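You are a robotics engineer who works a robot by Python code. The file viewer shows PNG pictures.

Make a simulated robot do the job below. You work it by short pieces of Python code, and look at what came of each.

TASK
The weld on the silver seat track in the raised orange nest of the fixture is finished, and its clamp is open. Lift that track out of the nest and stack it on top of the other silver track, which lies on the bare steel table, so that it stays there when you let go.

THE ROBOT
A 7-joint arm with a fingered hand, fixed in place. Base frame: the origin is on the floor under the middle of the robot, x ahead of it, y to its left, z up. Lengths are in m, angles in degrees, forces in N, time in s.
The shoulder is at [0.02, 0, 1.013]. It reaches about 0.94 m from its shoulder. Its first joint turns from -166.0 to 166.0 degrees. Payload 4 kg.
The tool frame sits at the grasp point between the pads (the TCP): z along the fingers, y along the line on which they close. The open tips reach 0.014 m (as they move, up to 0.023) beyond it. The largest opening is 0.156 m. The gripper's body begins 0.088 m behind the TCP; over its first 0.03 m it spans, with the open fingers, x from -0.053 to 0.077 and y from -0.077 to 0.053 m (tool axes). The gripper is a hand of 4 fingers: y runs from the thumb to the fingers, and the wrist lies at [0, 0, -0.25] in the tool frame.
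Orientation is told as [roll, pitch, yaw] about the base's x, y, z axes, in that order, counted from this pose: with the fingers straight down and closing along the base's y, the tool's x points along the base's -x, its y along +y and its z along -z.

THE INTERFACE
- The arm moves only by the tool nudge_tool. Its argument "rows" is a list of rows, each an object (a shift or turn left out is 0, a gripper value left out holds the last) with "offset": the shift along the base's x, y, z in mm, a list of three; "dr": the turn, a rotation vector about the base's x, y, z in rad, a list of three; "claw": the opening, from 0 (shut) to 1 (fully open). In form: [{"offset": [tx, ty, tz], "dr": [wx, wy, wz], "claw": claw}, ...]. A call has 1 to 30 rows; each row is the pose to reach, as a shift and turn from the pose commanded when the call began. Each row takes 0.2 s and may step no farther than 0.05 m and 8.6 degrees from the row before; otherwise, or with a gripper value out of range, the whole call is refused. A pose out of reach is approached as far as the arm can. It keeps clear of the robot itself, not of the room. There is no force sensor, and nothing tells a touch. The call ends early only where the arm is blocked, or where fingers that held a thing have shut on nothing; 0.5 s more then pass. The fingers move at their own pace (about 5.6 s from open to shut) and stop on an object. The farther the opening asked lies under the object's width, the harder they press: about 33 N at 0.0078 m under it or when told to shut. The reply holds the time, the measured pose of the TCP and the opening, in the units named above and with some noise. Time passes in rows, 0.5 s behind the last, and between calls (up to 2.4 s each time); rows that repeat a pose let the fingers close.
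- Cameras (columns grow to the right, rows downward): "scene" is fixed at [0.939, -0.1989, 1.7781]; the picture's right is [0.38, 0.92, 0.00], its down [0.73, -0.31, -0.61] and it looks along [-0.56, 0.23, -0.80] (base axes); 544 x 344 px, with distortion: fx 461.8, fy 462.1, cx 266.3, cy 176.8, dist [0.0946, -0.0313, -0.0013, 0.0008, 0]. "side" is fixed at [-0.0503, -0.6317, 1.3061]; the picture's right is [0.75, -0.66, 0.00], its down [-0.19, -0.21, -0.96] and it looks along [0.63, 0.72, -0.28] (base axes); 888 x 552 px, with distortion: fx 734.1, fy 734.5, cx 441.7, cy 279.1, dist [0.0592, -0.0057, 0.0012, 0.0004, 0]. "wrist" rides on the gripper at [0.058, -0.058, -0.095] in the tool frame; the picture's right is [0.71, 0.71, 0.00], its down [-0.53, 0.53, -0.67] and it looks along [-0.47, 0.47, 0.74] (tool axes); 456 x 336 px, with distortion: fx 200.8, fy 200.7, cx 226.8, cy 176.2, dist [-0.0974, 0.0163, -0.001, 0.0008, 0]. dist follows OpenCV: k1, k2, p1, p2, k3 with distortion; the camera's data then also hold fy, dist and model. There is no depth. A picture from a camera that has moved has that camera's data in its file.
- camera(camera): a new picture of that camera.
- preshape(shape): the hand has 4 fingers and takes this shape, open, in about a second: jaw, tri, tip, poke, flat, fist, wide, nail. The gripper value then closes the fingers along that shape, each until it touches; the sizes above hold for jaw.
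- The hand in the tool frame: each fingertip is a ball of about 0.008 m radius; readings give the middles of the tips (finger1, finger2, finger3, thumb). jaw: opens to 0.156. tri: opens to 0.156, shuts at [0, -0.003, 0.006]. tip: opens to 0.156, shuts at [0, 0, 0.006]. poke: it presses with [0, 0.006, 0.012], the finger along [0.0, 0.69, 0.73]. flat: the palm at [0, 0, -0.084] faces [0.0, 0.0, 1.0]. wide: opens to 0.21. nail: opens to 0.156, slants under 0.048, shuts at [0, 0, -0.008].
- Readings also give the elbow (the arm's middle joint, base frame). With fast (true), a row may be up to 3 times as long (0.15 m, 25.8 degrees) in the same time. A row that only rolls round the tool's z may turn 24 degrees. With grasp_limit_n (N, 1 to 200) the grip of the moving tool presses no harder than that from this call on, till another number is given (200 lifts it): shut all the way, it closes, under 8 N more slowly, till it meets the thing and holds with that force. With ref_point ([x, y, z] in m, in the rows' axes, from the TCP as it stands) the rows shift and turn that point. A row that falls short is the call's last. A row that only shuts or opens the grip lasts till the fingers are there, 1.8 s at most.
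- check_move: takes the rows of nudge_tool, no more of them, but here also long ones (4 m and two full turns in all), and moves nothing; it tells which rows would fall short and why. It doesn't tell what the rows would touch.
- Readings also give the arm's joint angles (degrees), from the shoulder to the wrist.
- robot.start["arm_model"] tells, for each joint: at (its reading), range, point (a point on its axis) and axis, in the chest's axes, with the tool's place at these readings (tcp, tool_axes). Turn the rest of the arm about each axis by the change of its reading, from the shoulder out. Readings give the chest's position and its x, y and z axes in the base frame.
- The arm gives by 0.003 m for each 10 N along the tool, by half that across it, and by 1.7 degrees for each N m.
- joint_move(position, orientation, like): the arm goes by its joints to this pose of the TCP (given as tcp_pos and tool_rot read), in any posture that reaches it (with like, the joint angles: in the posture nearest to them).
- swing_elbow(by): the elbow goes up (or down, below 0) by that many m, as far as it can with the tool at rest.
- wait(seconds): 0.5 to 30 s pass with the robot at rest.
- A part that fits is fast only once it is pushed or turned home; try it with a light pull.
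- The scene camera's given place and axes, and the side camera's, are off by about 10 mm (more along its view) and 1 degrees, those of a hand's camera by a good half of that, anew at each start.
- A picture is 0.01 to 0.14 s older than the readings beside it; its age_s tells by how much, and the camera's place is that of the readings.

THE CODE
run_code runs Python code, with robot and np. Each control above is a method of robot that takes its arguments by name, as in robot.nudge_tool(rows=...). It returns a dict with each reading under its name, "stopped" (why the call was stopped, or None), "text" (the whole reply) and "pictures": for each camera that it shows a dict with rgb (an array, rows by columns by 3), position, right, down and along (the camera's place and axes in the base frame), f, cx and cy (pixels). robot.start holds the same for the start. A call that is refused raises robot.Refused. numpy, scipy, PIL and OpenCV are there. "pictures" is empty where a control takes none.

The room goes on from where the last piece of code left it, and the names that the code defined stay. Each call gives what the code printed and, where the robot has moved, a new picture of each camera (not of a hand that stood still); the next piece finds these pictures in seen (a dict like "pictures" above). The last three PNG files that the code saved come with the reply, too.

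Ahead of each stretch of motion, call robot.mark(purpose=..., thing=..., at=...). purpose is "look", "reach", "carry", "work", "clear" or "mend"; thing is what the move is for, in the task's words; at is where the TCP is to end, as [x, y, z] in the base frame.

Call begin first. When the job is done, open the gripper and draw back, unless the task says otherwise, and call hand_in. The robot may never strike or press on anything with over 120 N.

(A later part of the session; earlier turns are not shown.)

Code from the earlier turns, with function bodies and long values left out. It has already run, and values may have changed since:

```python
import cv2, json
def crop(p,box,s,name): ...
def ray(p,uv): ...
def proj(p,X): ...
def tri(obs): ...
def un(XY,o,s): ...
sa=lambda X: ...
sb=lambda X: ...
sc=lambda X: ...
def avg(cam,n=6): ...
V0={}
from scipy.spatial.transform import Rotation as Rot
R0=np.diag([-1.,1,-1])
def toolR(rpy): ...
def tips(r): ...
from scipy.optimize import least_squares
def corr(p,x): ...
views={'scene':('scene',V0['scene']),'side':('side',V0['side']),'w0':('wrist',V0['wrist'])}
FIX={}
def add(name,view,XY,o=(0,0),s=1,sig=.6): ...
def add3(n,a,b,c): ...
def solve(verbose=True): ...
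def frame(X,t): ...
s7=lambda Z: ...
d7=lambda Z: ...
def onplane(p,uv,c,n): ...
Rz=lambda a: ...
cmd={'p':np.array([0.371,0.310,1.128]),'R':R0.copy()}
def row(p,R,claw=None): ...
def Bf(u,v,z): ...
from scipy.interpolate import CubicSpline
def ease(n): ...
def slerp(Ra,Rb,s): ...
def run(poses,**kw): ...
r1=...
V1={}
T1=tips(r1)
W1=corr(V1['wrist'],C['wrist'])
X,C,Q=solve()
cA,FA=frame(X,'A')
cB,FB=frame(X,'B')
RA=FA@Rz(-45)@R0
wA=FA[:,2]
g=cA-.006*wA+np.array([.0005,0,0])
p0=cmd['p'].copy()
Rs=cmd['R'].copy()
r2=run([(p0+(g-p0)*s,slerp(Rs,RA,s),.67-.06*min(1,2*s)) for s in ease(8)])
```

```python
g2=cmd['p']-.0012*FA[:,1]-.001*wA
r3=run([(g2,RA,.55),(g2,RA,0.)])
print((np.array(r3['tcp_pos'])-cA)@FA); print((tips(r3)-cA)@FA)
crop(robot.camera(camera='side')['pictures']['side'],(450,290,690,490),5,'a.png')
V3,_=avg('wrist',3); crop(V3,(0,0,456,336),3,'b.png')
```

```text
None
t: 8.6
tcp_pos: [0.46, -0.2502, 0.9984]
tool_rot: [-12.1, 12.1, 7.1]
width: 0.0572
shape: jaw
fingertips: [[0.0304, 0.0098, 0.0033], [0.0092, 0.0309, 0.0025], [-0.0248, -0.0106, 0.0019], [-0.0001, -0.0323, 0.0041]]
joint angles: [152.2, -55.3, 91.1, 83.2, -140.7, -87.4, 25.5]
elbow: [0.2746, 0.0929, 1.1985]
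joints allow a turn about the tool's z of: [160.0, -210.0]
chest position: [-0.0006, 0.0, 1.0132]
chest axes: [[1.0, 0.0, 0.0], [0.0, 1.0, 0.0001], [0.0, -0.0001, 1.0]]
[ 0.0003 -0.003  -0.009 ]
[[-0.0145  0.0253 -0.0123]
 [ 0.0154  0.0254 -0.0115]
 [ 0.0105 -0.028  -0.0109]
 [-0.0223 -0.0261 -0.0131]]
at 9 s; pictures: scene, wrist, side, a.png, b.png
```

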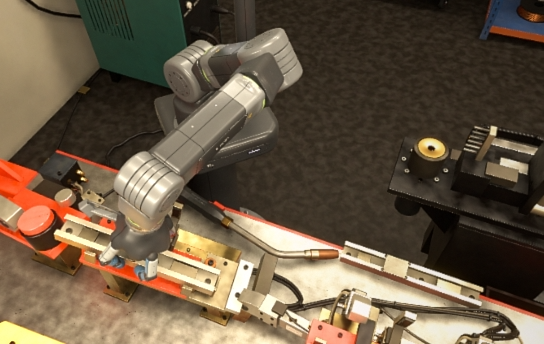

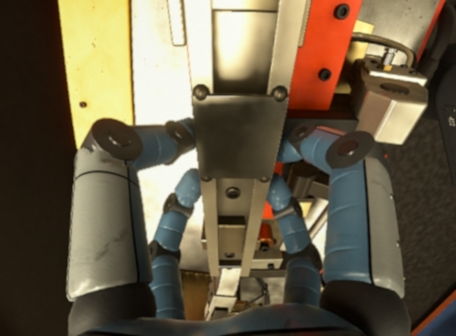

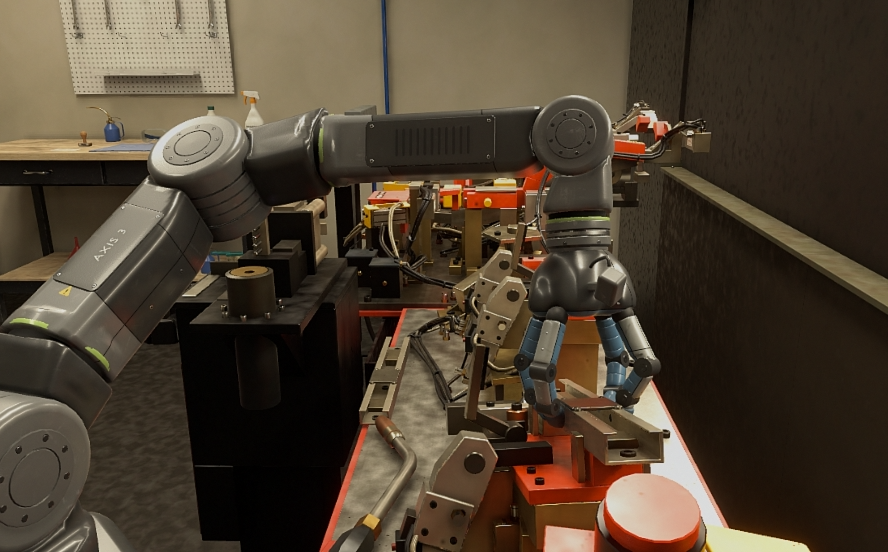

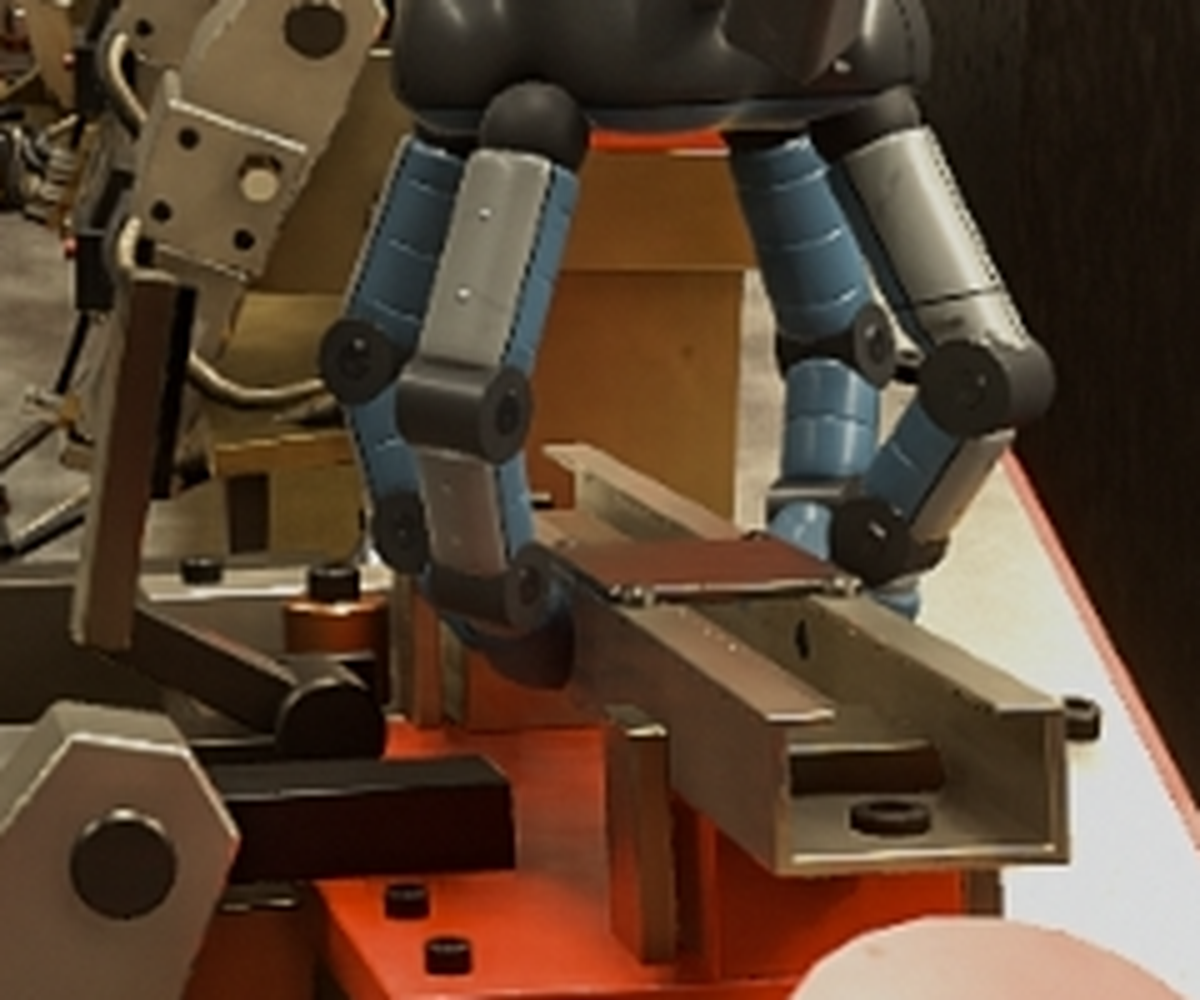

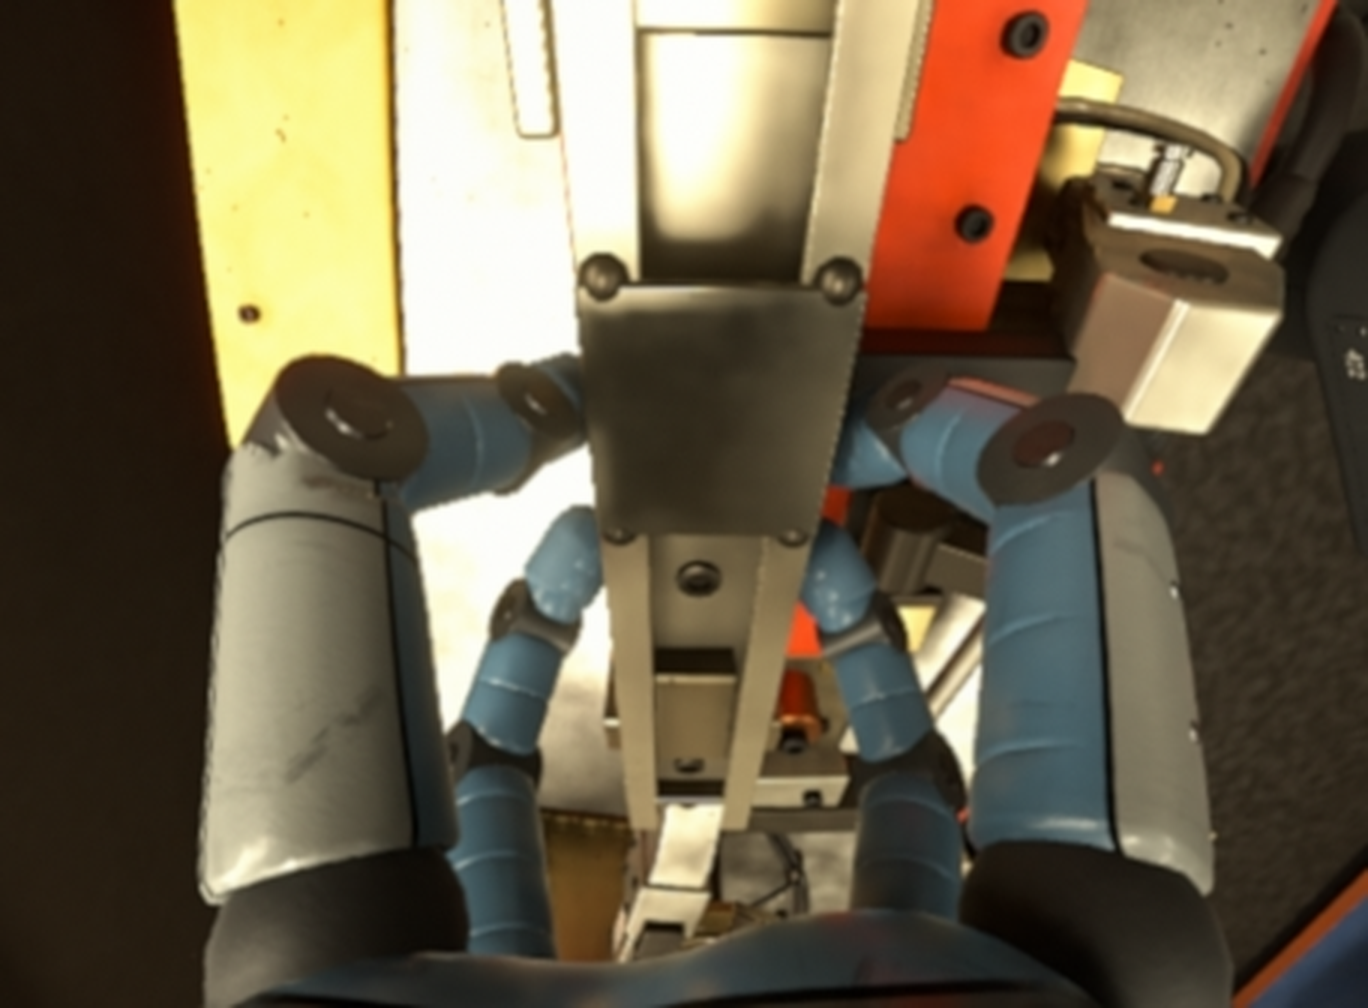

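```python
p0=cmd['p'].copy(); RA2=Rot.from_rotvec(np.radians(.8)*wA).as_matrix()@RA
dv=-.0042*FA[:,1]
robot.mark(purpose='carry',thing='silver seat track from the orange nest',at=[float(a) for a in p0+dv+.05*wA])
e=ease(9)
r4=run([(p0+dv*min(1,(i+1)/2)+.05*wA*s**1.3,slerp(RA,RA2,min(1,(i+1)/2))) for i,s in enumerate(e)])
print((np.array(r4['tcp_pos'])-cA)@FA); print((tips(r4)-cA)@FA)
V4={}
for c in ['scene','side','wrist']: V4[c],_=avg(c,3)
crop(V4['side'],(450,240,690,460),5,'a.png'); crop(V4['wrist'],(0,0,456,336),3,'b.png');crop(V4['scene'],(45,185,235,315),7,'c.png')
```

```text
None
t: 10.9
tcp_pos: [0.4721, -0.2398, 1.0488]
tool_rot: [-11.9, 12.1, 7.6]
width: 0.057
shape: jaw
fingertips: [[0.0303, 0.0121, 0.0017], [0.0074, 0.0326, 0.0035], [-0.0254, -0.0085, 0.0024], [-0.0006, -0.0313, 0.0036]]
joint angles: [154.4, -52.9, 90.5, 74.3, -142.7, -94.4, 27.7]
elbow: [0.2711, 0.0773, 1.2082]
joints allow a turn about the tool's z of: [160.0, -210.0]
chest position: [-0.0005, 0.0001, 1.0132]
chest axes: [[1.0, 0.0, -0.0001], [0.0, 1.0, 0.0], [0.0001, 0.0, 1.0]]
[ 0.0004 -0.0063  0.0438]
[[-0.0129  0.0235  0.042 ]
 [ 0.0178  0.0222  0.0403]
 [ 0.0128 -0.0301  0.0414]
 [-0.0209 -0.0292  0.0401]]
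at 11 s; pictures: scene, wrist, side, a.png, b.png, c.png
```

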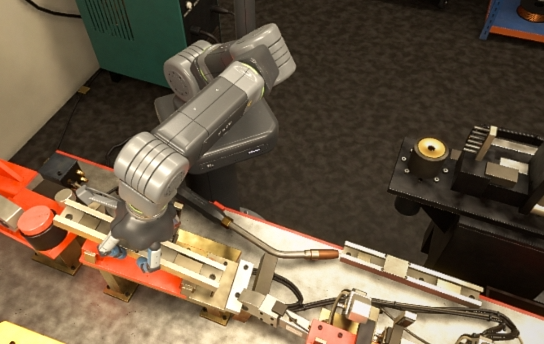

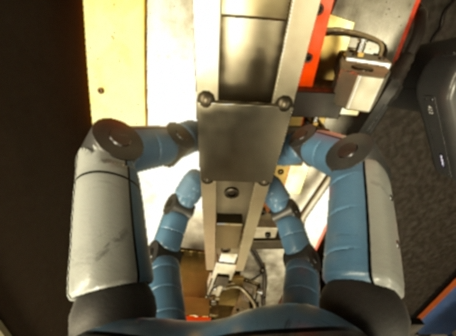

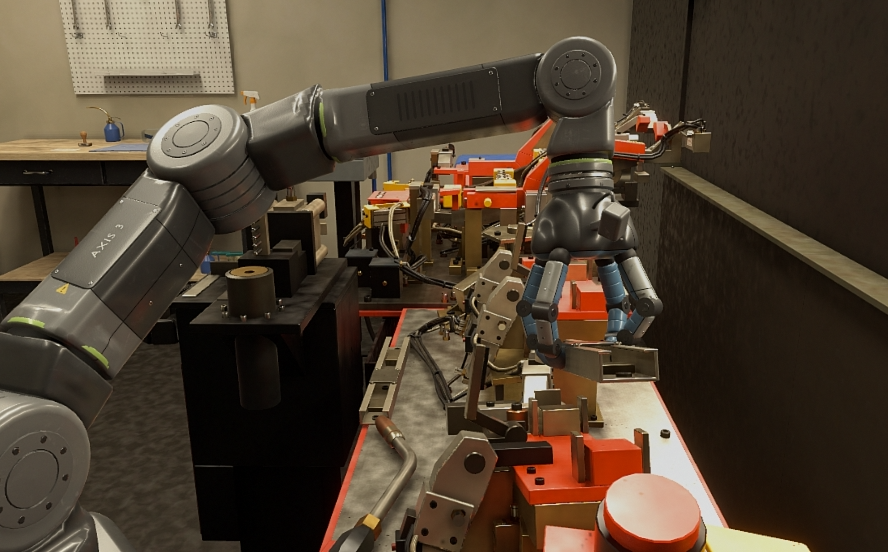

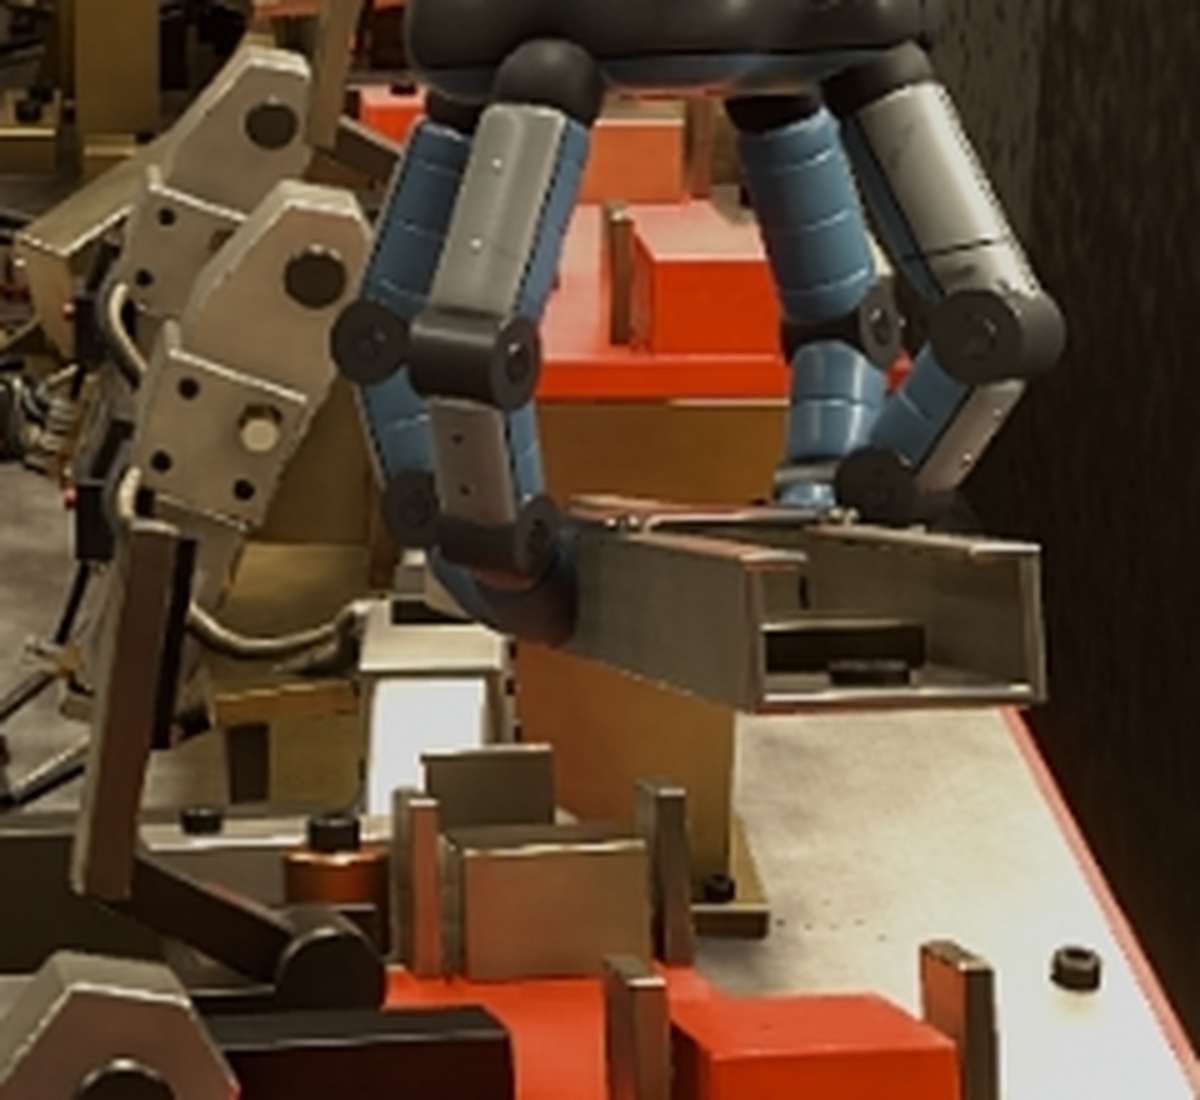

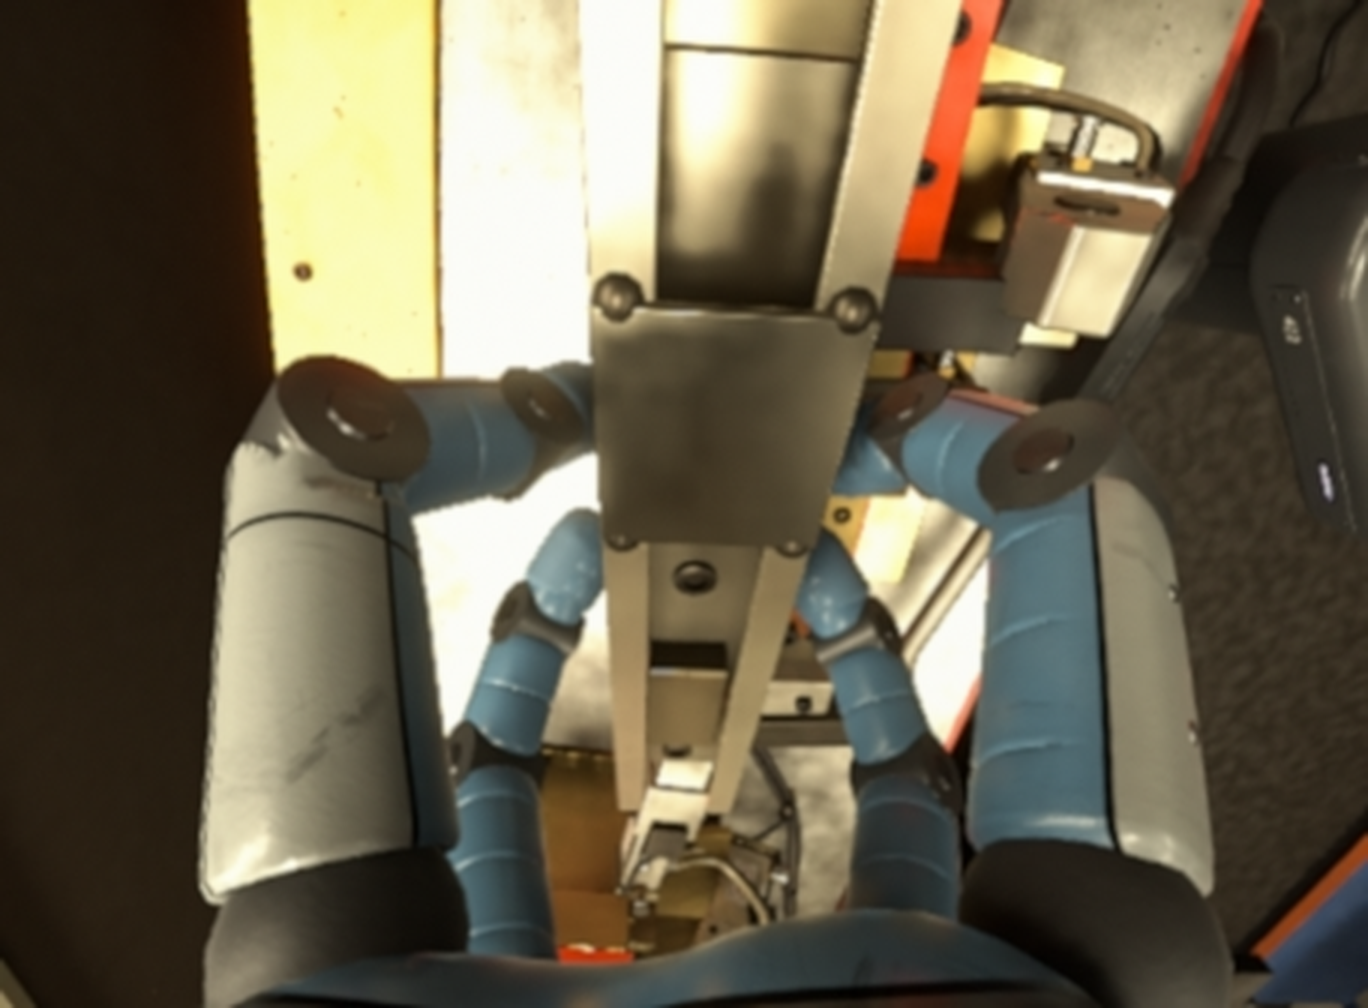

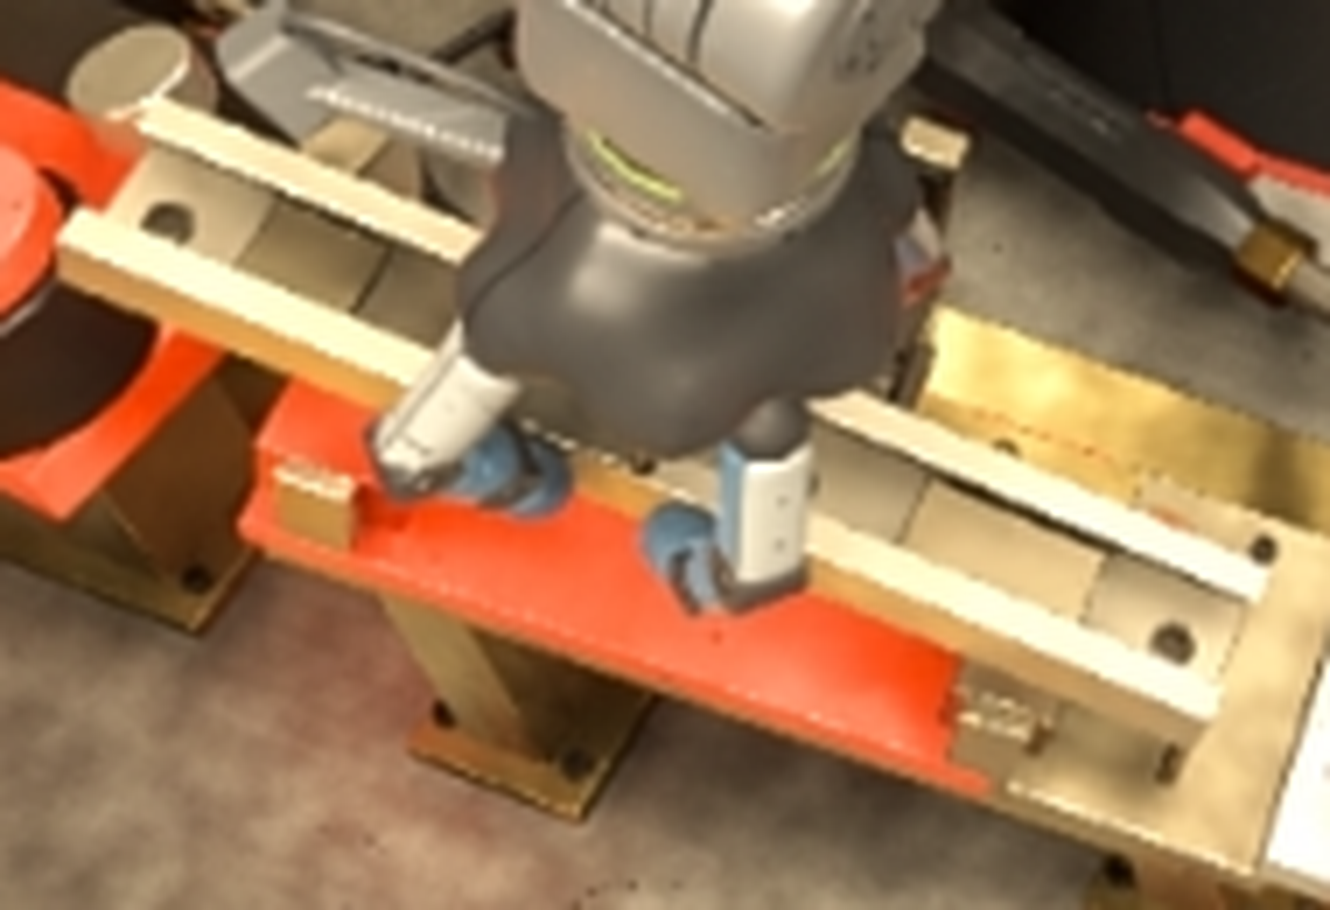

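```python
M={'nl':(-.1497,.0218,0),'nr':(-.1497,-.0218,0),'fl':(.1497,.0218,0),'fr':(.1497,-.0218,0),'nlb':(-.1497,.0218,-.0235),'nrb':(-.1497,-.0218,-.0235),'frb':(.1497,-.0218,-.0235),'flb':(.1497,.0218,-.0235),
'w1':(-.0552,.0175,.002),'w2':(-.0552,-.0175,.002),'w3':(-.0048,.0175,.002),'w4':(-.0048,-.0175,.002),'r1':(-.135,0,-.018),'r2':(.0297,0,-.018),'r3':(.135,0,-.018)}
def fitpose(obs,c0,F0):
    def f(x):
        F=Rot.from_rotvec(x[3:]).as_matrix()@F0
        return np.concatenate([proj(p,x[:3]+F@np.array(M[n]))[0]-uv for n,p,uv in obs])
    s=least_squares(f,np.r_[c0,0,0,0],loss='soft_l1',x_scale=.01)
    F=Rot.from_rotvec(s.x[3:]).as_matrix()@F0
    print('c',s.x[:3],'ypr',Rot.from_matrix(F).as_euler('ZYX',degrees=True)); print([(o[0],np.round(r,1).tolist()) for o,r in zip(obs,f(s.x).reshape(-1,2))])
    return s.x[:3],F
W4=corr(V4['wrist'],C['wrist'])
obs=[(n,W4,un(z,(0,0),3)) for n,z in [('w1',(853,309)),('w2',(617,296)),('w3',(792,544)),('w4',(621,537)),('r2',(695,577)),('fl',(731,815)),('fr',(618,810))]]
obs+=[(n,Q['scene'],s7(z)) for n,z in [('nl',(155,95)),('nr',(57,243)),('fl',(1271,569)),('fr',(1216,718)),('r1',(168,223)),('r3',(1172,643))]]
obs+=[(n,Q['side'],un(z,(450,240),5)) for n,z in [('nl',(743,556)),('nr',(1038,545)),('nlb',(749,712)),('nrb',(1046,702))]]
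c4,F4=fitpose(obs,cA+.05*wA,FA)
Rt=toolR(r4['tool_rot']); hF=Rt.T@F4; hc=Rt.T@(c4-np.array(r4['tcp_pos']))
print(hc,(tips(r4)-c4)@F4)
print(cmd['p'],Rot.from_matrix(cmd['R']@R0).as_euler('xyz',degrees=True))
```

```text
c [ 0.4726 -0.2335  1.0541] ypr [50.7269 20.1817 -0.3472]
[('w1', [1.3, 0.6]), ('w2', [-1.1, 0.3]), ('w3', [0.8, 1.4]), ('w4', [-0.2, 1.4]), ('r2', [0.1, 0.6]), ('fl', [-0.2, -1.5]), ('fr', [0.6, -0.8]), ('nl', [-0.7, -0.7]), ('nr', [-1.1, -1.1]), ('fl', [-0.7, 0.0]), ('fr', [-1.1, 0.6]), ('r1', [-1.1, -0.7]), ('r3', [-0.6, 0.3]), ('nl', [-0.2, 0.0]), ('nr', [0.2, 0.4]), ('nlb', [0.2, 1.2]), ('nrb', [0.5, 1.4])]
[-0.0002  0.0049 -0.0067] [[-0.0173  0.0257 -0.0095]
 [ 0.0135  0.0256 -0.0095]
 [ 0.0103 -0.0269 -0.0084]
 [-0.0233 -0.0272 -0.0115]]
[ 0.4715 -0.2398  1.0482] [-11.9564  12.1836   7.5208]
at 11 s; pictures: none, as the robot has not moved
```

```python
Vn,_=avg('wrist',3)
def flow(a,b,pts):
    g=lambda p:cv2.cvtColor(np.asarray(p['rgb']).astype(np.uint8),cv2.COLOR_RGB2GRAY)
    p=np.array(pts,np.float32).reshape(-1,1,2)
    q,st,er=cv2.calcOpticalFlowPyrLK(g(a),g(b),p,None,winSize=(15,15),maxLevel=1); return (q-p)[:,0]
wp=[o[2] for o in obs[:5]]
print(flow(V4['wrist'],Vn,wp))
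for n,o in [('body corner',[(Q['side'],un((1152,485),(170,240),7)),(Q['w0'],un((538,552),(0,0),3))]),
 ('body corner2',[(Q['side'],un((1152,485),(170,240),7)),(Q['scene'],sb((893,118)))]),
 ('clamp2 head',[(Q['side'],un((565,490),(400,180),5)),(Q['scene'],sb((405,545)))]),
 ('clamp2 bolt',[(Q['side'],un((747,632),(400,180),5)),(Q['scene'],sb((201,637)))]),
 ('cable',[(Q['side'],un((590,115),(340,320),8)),(Q['scene'],sb((1090,570)))]),
 ('sensor',[(Q['side'],un((820,200),(400,320),6)),(Q['scene'],sa((1300,838)))]),
 ]:
    Y,e=tri(o); print(n,Y,(Y-cB)@FB,e[0])
for n in ['pc1','ring','n_arm']: print(n,(X[n]-cB)@FB)
im=np.clip((np.asarray(V0['side']['rgb'])/255.)**.5*255,0,255); crop({'rgb':im},(280,240,500,500),4,'a.png')
im=np.clip((np.asarray(V0['scene']['rgb'])/255.)**.5*255,0,255); crop({'rgb':im},(320,150,544,344),5,'b.png')
im=np.clip((np.asarray(V0['wrist']['rgb'])/255.)**.5*255,0,255); crop({'rgb':im},(100,40,300,280),5,'c.png')
```

```text
[[ 0.0076  0.0112]
 [ 0.0098  0.0066]
 [ 0.0357 -0.0132]
 [ 0.019  -0.0217]
 [ 0.0106  0.0008]]
body corner [0.6057 0.3953 0.9063] [0.0694 0.0953 0.084 ] 0.0034693442880047764
body corner2 [0.5982 0.3925 0.908 ] [0.0621 0.0986 0.0856] 0.0027136676023116566
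clamp2 head [0.708  0.0739 1.0059] [-0.0861 -0.2042  0.1832] 0.0015691091748013108
clamp2 bolt [0.7032 0.0011 0.9815] [-0.1411 -0.2521  0.1587] 0.0004371892122336377
cable [0.7718 0.3928 0.8157] [ 0.1848 -0.024  -0.0069] 0.0018471243533614414
sensor [ 0.6316 -0.0404  0.9436] [-0.2211 -0.2305  0.1208] 0.0009384744218201806
pc1 [-0.0952  0.1166  0.1135]
ring [-0.0389  0.2041  0.1804]
n_arm [-0.4555 -0.1586  0.225 ]
at 11 s; pictures: a.png, b.png, c.png
```

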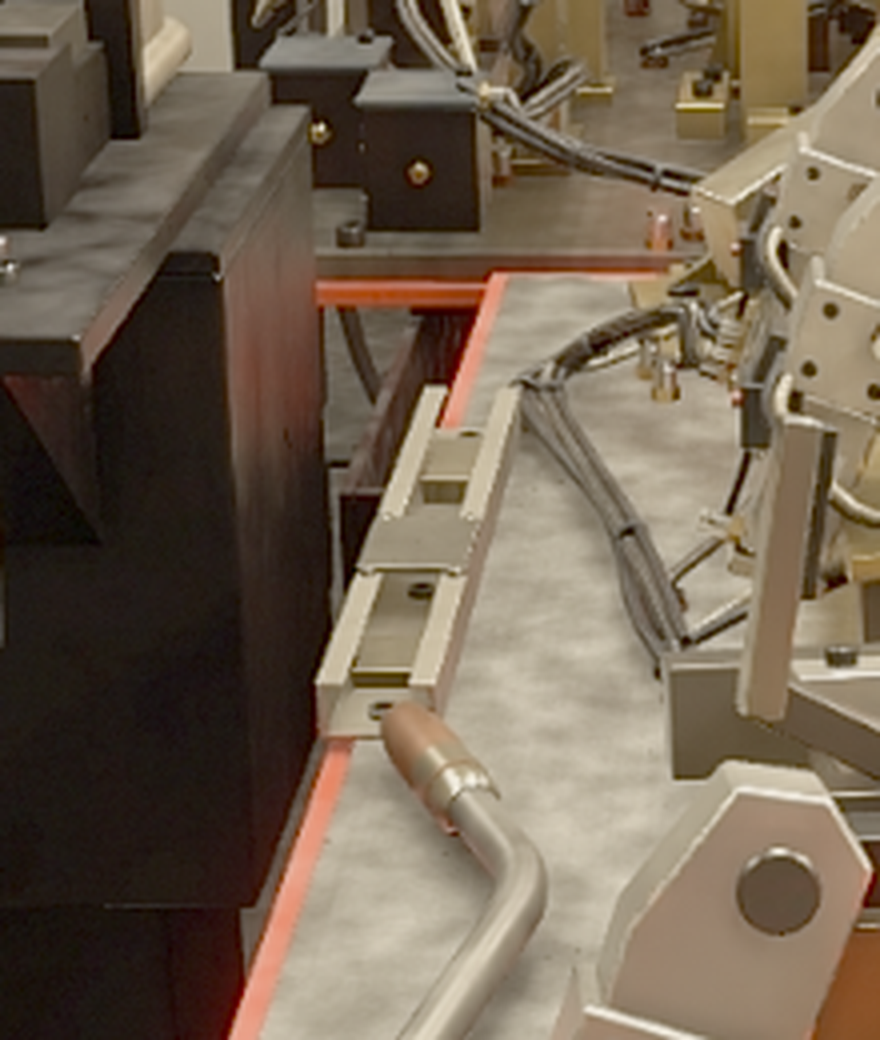

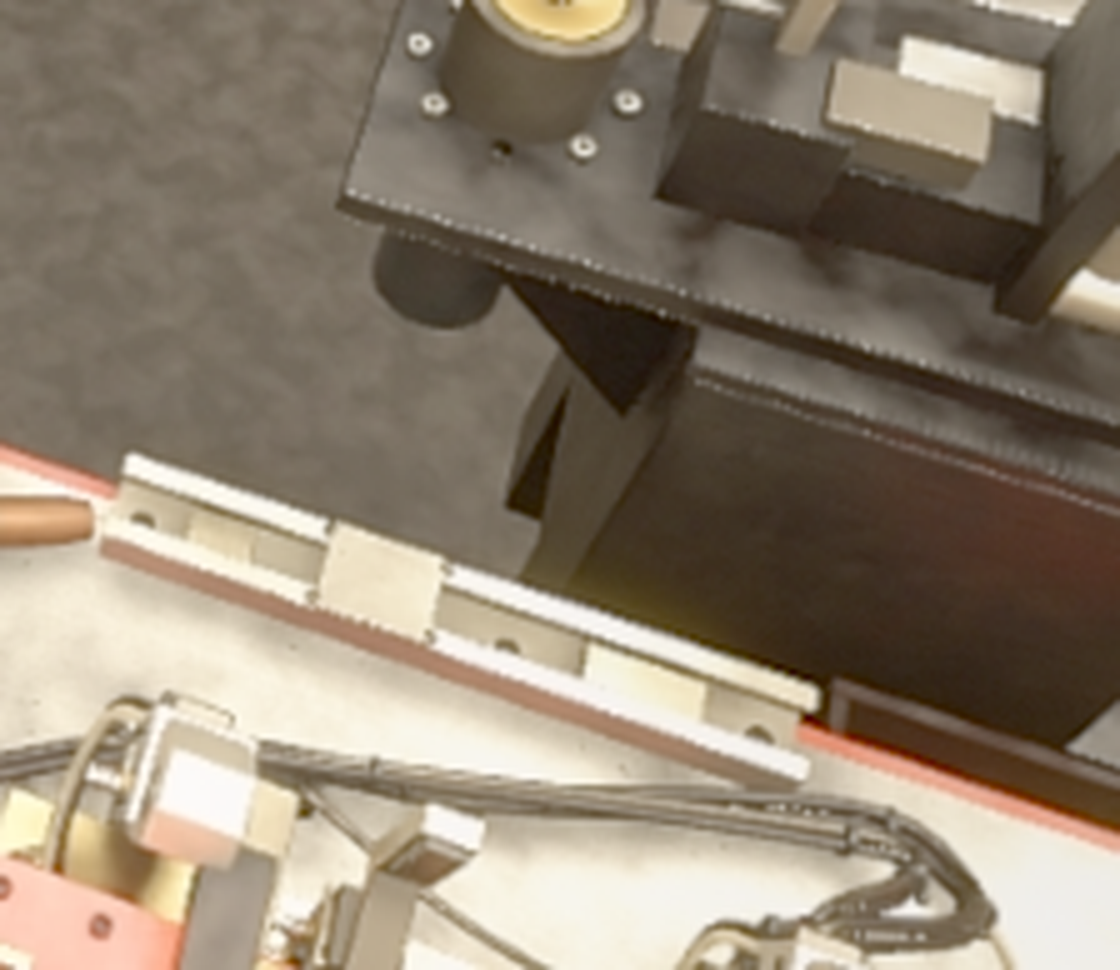

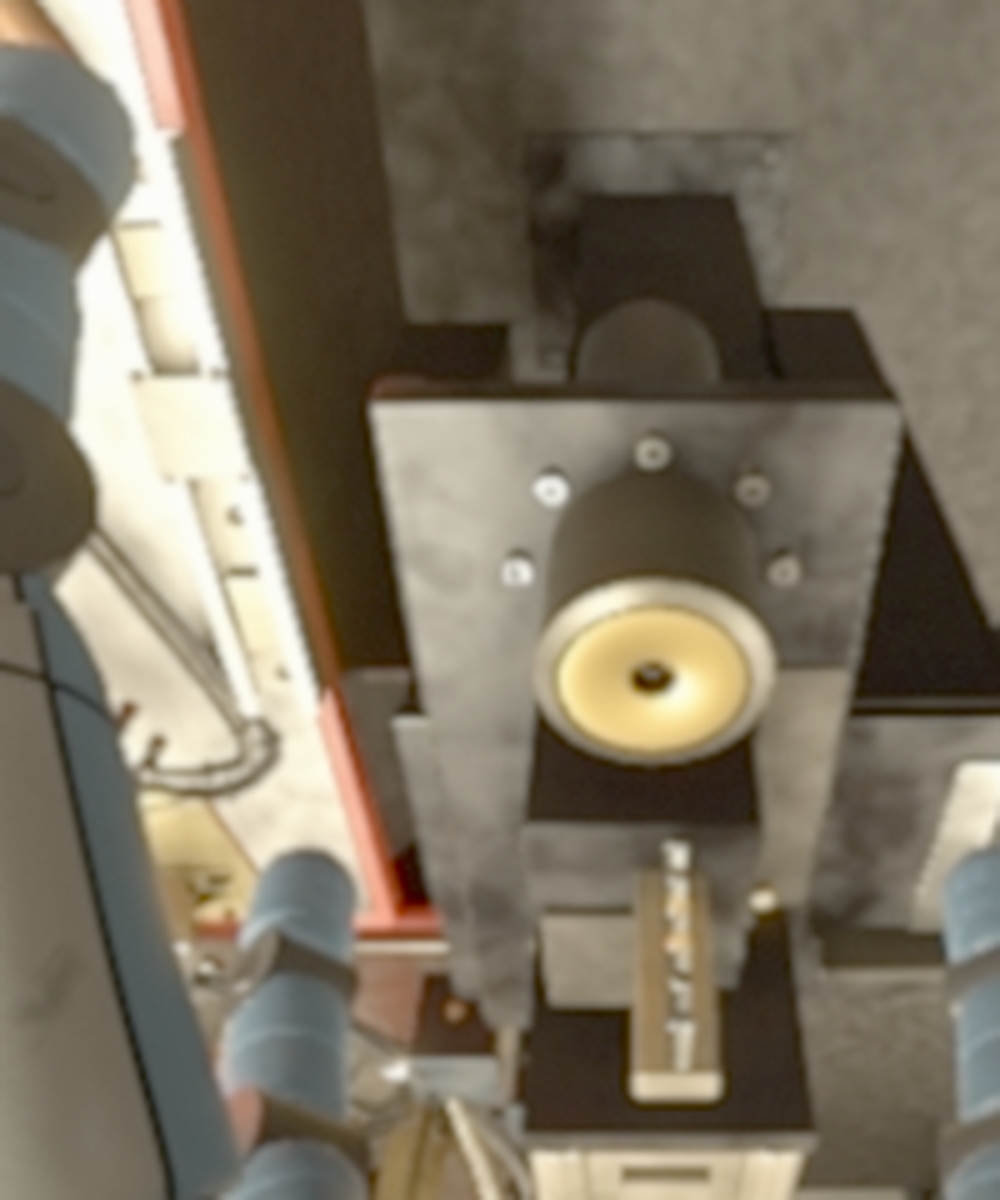

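```python
wps=np.array([c4,Bf(-.462,-.241,1.103),Bf(-.43,-.16,1.128),Bf(-.33,-.05,1.105),Bf(-.19,-.005,1.03),Bf(-.05,0,.938),Bf(0,0,.885)])
d=np.r_[0,np.cumsum(np.linalg.norm(np.diff(wps,axis=0),axis=1))]; sp=CubicSpline(d/d[-1],wps,bc_type='natural')
Fg=Rot.from_euler('ZYX',[45.11,.6,0],degrees=True).as_matrix()
poses=[];mind=9
for s in ease(30):
    k=min(1,s/.3); k=1-(1-k)**2
    F=slerp(F4,Fg,k); c=sp(s); R=F@hF.T; poses.append((c-R@hc,R))
    loc=(X['n_arm']-c)@F; dd=np.linalg.norm(loc-np.clip(loc,[-.15,-.05,-.024],[.15,.05,.2])); mind=min(mind,dd)
print(d[-1],mind,poses[0][0]-cmd['p'])
chk=robot.check_move(rows=[row(*q) for q in poses])['text'];print(chk)
if chk.startswith('every') and mind>.03:
    robot.mark(purpose='carry',thing='silver seat track, onto the other silver track on the table',at=[float(a) for a in poses[-1][0]-[0,0,.036]])
    r5=run(poses)
    V5={}
    for c in ['scene','side','wrist']: V5[c],_=avg(c,5)
    print(flow(V4['wrist'],V5['wrist'],wp))
    crop(V5['side'],(335,285,455,440),8,'a.png'); crop(V5['wrist'],(0,0,456,336),3,'b.png');crop(V5['scene'],(325,200,515,320),7,'c.png')
```

```text
0.6977860069457482 0.04050309227252157 [0.0006 0.0003 0.0026]
every row is in reach
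fingertips at the last pose, as now bent (base frame): [[0.594, 0.285, 0.875], [0.616, 0.307, 0.875], [0.651, 0.268, 0.876], [0.627, 0.243, 0.873]]
None
t: 17.3
tcp_pos: [0.6248, 0.2741, 0.8777]
tool_rot: [1.5, -2.0, 3.4]
width: 0.0558
shape: jaw
fingertips: [[0.0254, 0.0176, 0.0006], [-0.0021, 0.0317, 0.0033], [-0.0256, -0.016, 0.0016], [0.0003, -0.0299, 0.0033]]
joint angles: [131.1, -75.3, 98.1, 46.7, -104.7, -92.2, 89.4]
elbow: [0.2552, 0.2138, 1.0917]
joints allow a turn about the tool's z of: [80.0, -260.0]
chest position: [-0.0005, 0.0001, 1.0132]
chest axes: [[1.0, 0.0, -0.0001], [0.0, 1.0, 0.0], [0.0001, 0.0, 1.0]]
[[ 12.7067  14.7223]
 [ 19.1462  -2.3097]
 [112.3643 173.4899]
 [  6.6304 -34.9343]
 [ 28.7608 -28.5493]]
at 17 s; pictures: scene, wrist, side, a.png, b.png, c.png
```

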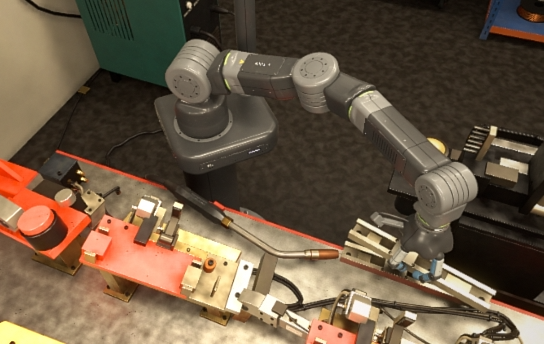

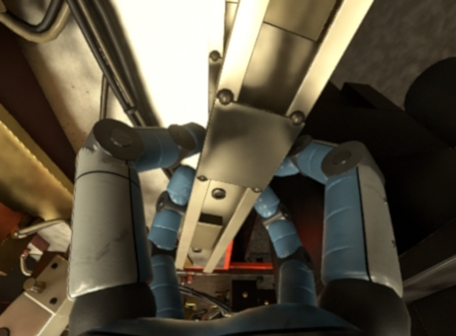

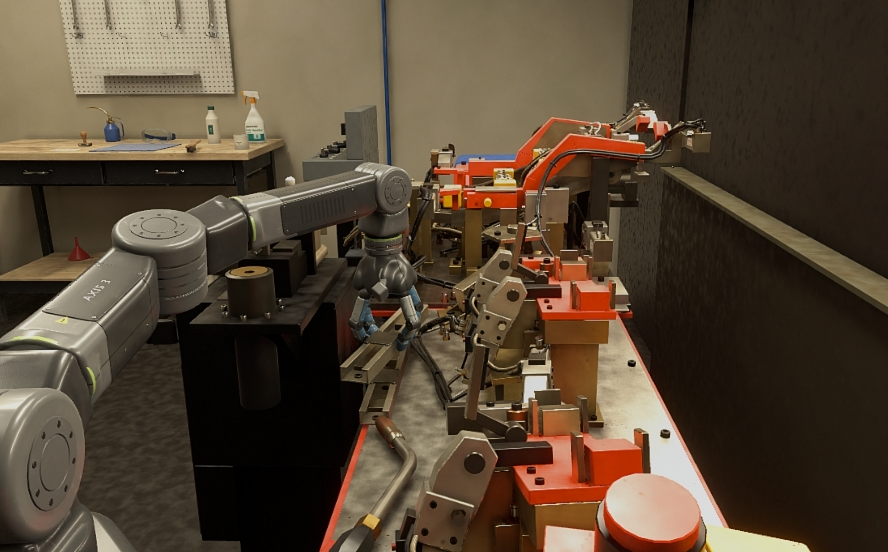

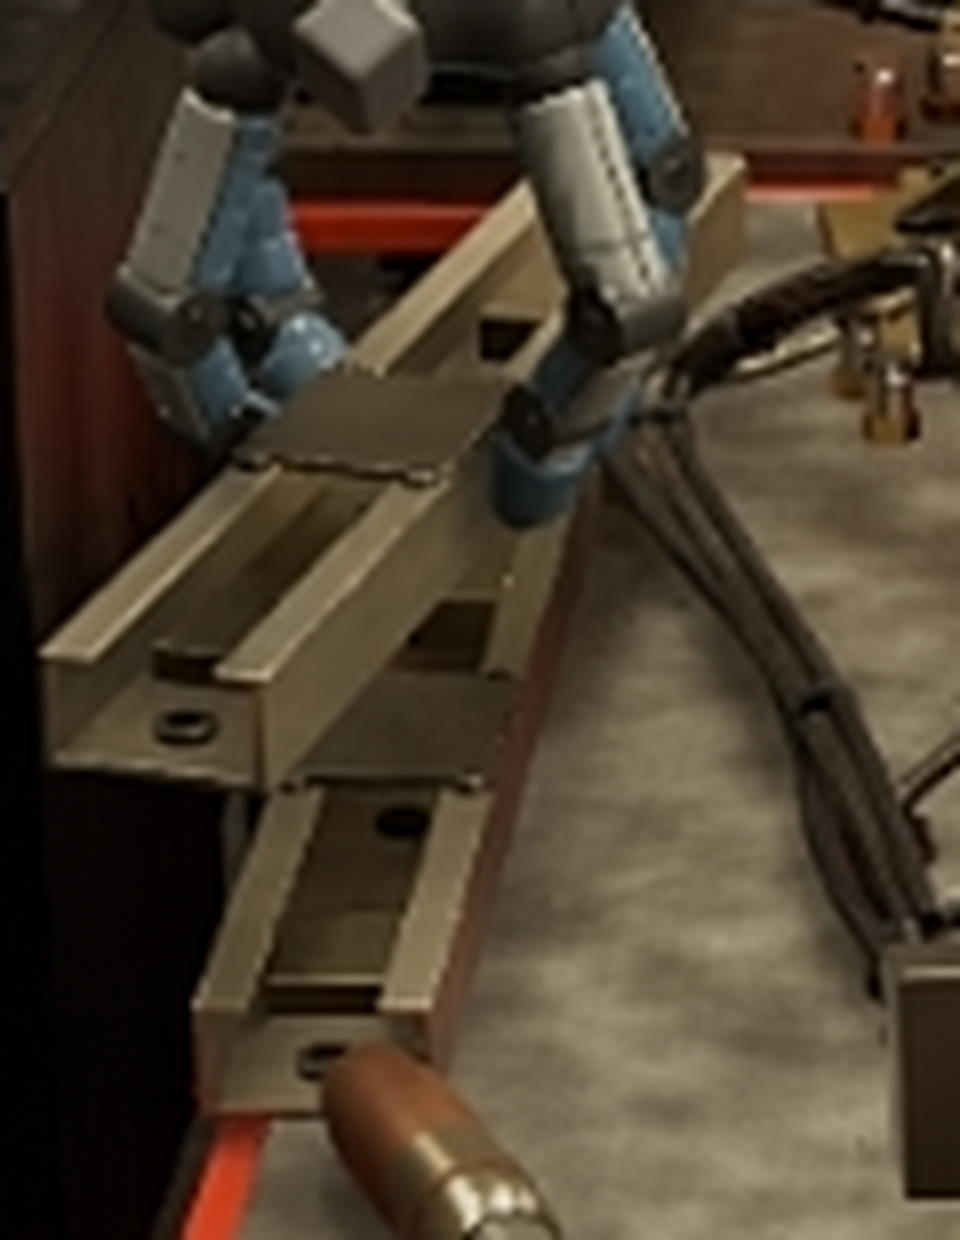

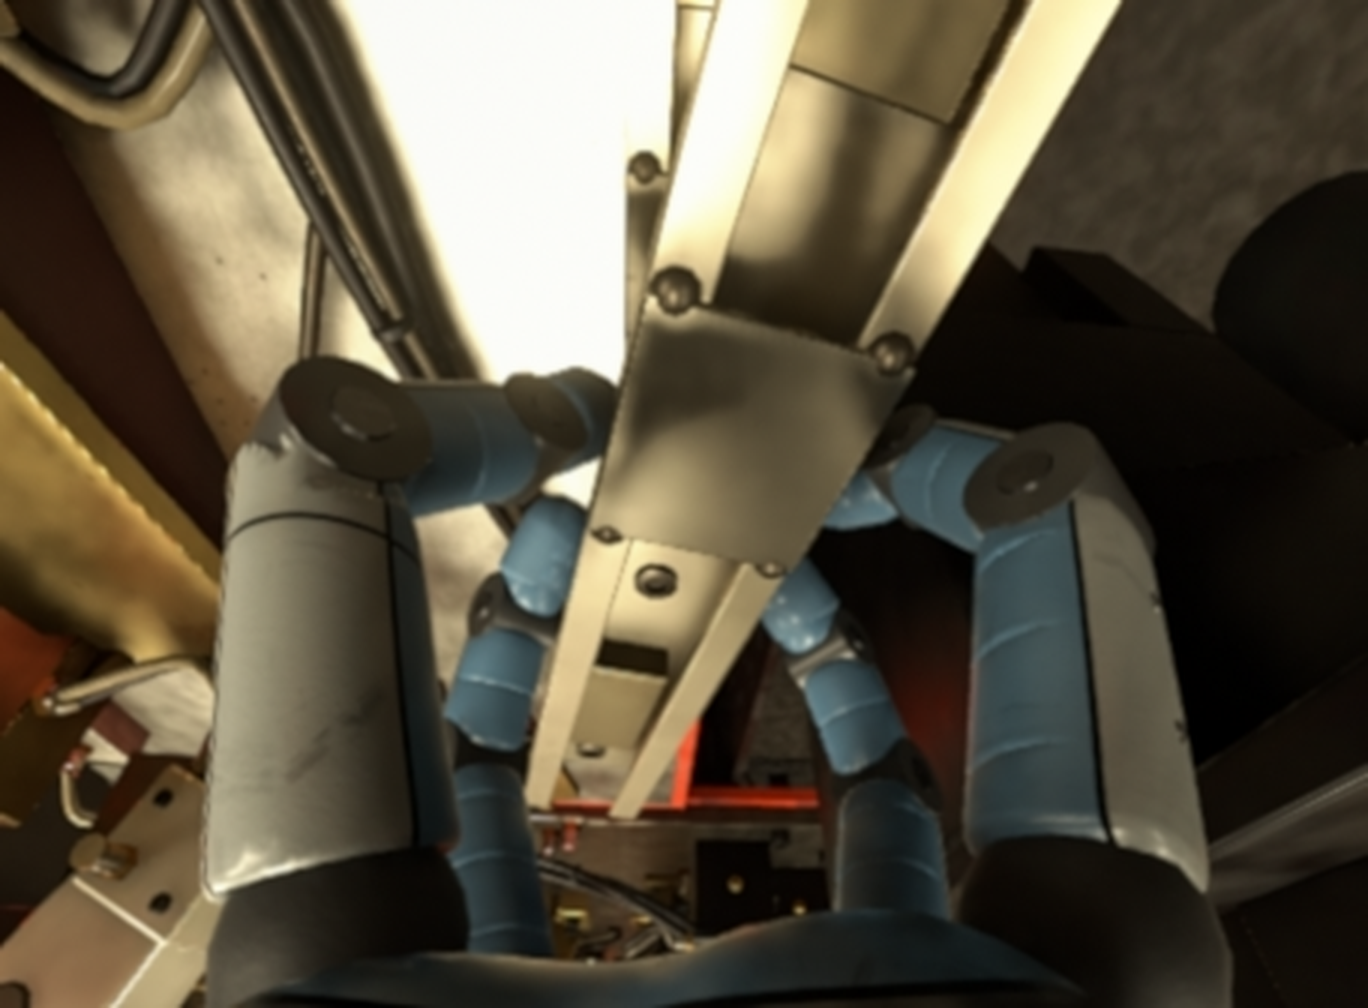

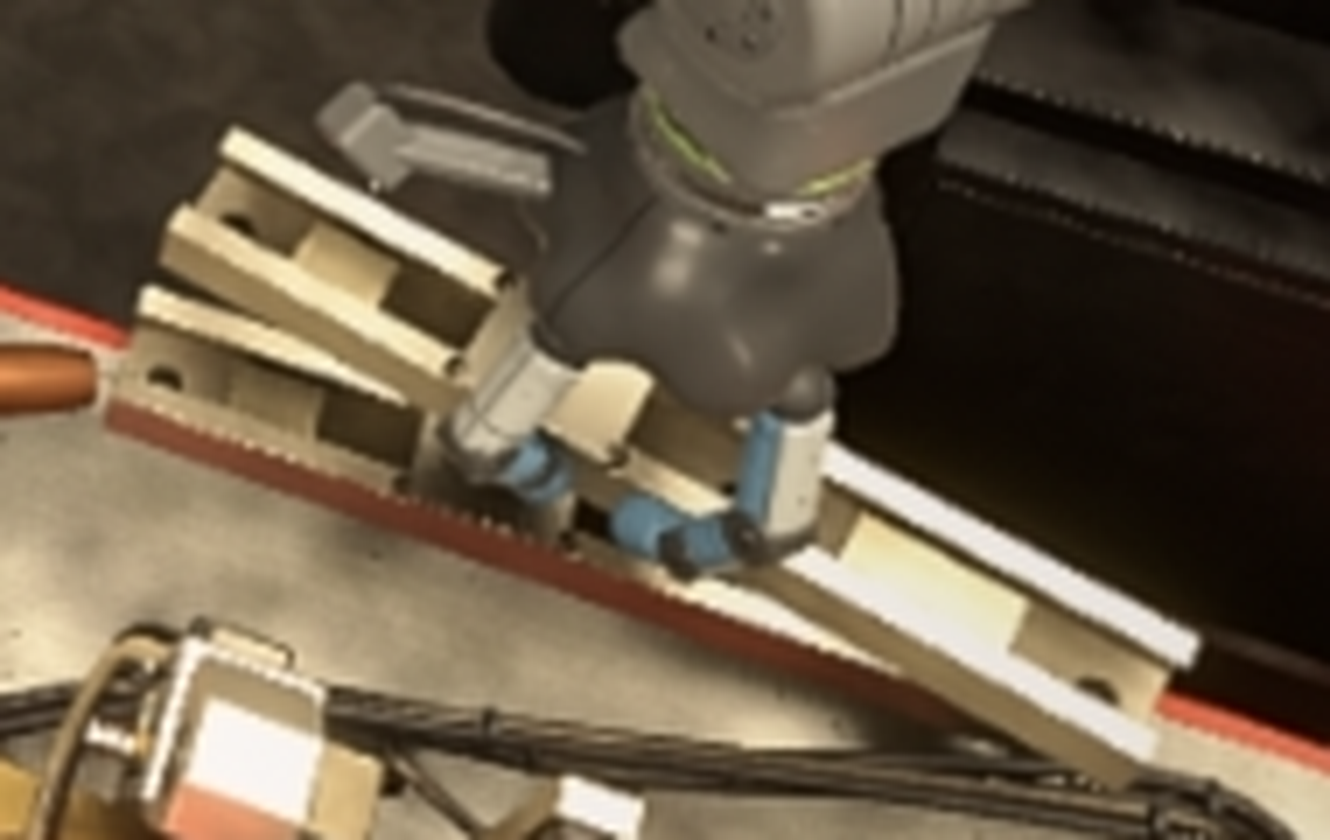

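```python
V6={}
for c in ['scene','side','wrist']: V6[c],rr=avg(c,4)
W5=corr(V5['wrist'],C['wrist'])
obs5=[(n,W5,un(z,(0,0),3)) for n,z in [('w1',(893,353)),('w2',(676,289)),('w3',(769,569)),('w4',(607,534)),('r2',(656,580)),('fl',(636,819)),('fr',(526,806))]]
obs5+=[(n,Q['scene'],un(z,(325,200),7)) for n,z in [('nl',(234,126)),('nr',(169,229)),('fl',(1201,641)),('fr',(1146,762)),('w1',(506,283)),('w2',(453,365)),('w4',(617,457))]]
obs5+=[(n,Q['side'],un(z,(335,285),8)) for n,z in [('nl',(40,655)),('nr',(266,681)),('nlb',(48,768)),('nrb',(264,791)),('fr',(744,156)),('r1',(186,722))]]
wp5=[o[2] for o in obs5[:5]]
print(r5['pictures'].keys())
if 'wrist' in r5['pictures']: print(flow(V5['wrist'],r5['pictures']['wrist'],wp5))
print(flow(V5['wrist'],V6['wrist'],wp5))
c5,F5=fitpose(obs5,Bf(0,0,.885),FB)
c5f,F5f=fitpose(obs5[7:],c5,F5)
c5w,F5w=fitpose(obs5[:7],c5,F5)
print((c5-cB)@FB,(c5f-cB)@FB,(c5w-cB)@FB)
print((tips(r5)-c5)@F5)
print('B_w2 in wrist',(proj(W5,cB+FB@M['w2'])+.5)*3, 'seen (645,166)')
crop(V6['wrist'],(0,0,456,336),3,'b.png')
```

```text
dict_keys([])
[[ 0.0381  0.0671]
 [ 0.0627  0.0392]
 [ 0.2585 -0.043 ]
 [-0.1485 -0.0896]
 [ 0.0563  0.0047]]
c [0.6287 0.2762 0.8868] ypr [32.7578 -0.128   0.6964]
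[('w1', [0.8, 1.2]), ('w2', [-0.6, 1.2]), ('w3', [1.6, -0.0]), ('w4', [0.1, 0.2]), ('r2', [0.1, 1.2]), ('fl', [-0.3, -0.2]), ('fr', [-0.8, -0.7]), ('nl', [-0.9, 0.2]), ('nr', [-0.9, -0.4]), ('fl', [-2.0, -0.4]), ('fr', [-1.4, -0.0]), ('w1', [-0.9, -0.2]), ('w2', [-0.4, 0.2]), ('w4', [-1.1, -0.5]), ('nl', [0.3, 0.3]), ('nr', [0.1, 0.2]), ('nlb', [-0.0, 1.0]), ('nrb', [0.9, 1.4]), ('fr', [0.4, 1.0]), ('r1', [0.3, 0.9])]
c [0.6299 0.278  0.8875] ypr [32.6644 -0.3699  1.2065]
[('nl', [0.1, 0.2]), ('nr', [0.1, -0.3]), ('fl', [-0.5, -0.4]), ('fr', [-0.0, 0.0]), ('w1', [0.2, -0.2]), ('w2', [0.7, 0.3]), ('w4', [-0.0, -0.4]), ('nl', [0.1, -0.5]), ('nr', [-0.1, -0.3]), ('nlb', [-0.3, 0.2]), ('nrb', [0.5, 0.8]), ('fr', [0.4, 0.0]), ('r1', [0.0, 0.1])]
c [0.6287 0.2762 0.8863] ypr [32.856  -0.4902  0.5066]
[('w1', [0.1, 0.0]), ('w2', [-0.8, 0.4]), ('w3', [1.5, -0.8]), ('w4', [0.2, -0.4]), ('r2', [0.0, 1.0]), ('fl', [-0.1, 0.1]), ('fr', [-0.6, -0.3])]
[ 0.0012 -0.0051  0.0643] [ 0.0033 -0.0046  0.065 ] [ 0.0012 -0.0051  0.0638]
[[-0.018   0.028  -0.0105]
 [ 0.013   0.0269 -0.0119]
 [ 0.0101 -0.0262 -0.01  ]
 [-0.0192 -0.0257 -0.0129]]
B_w2 in wrist [[645.9992 180.7033]] seen (645,166)
at 17 s; pictures: b.png
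```

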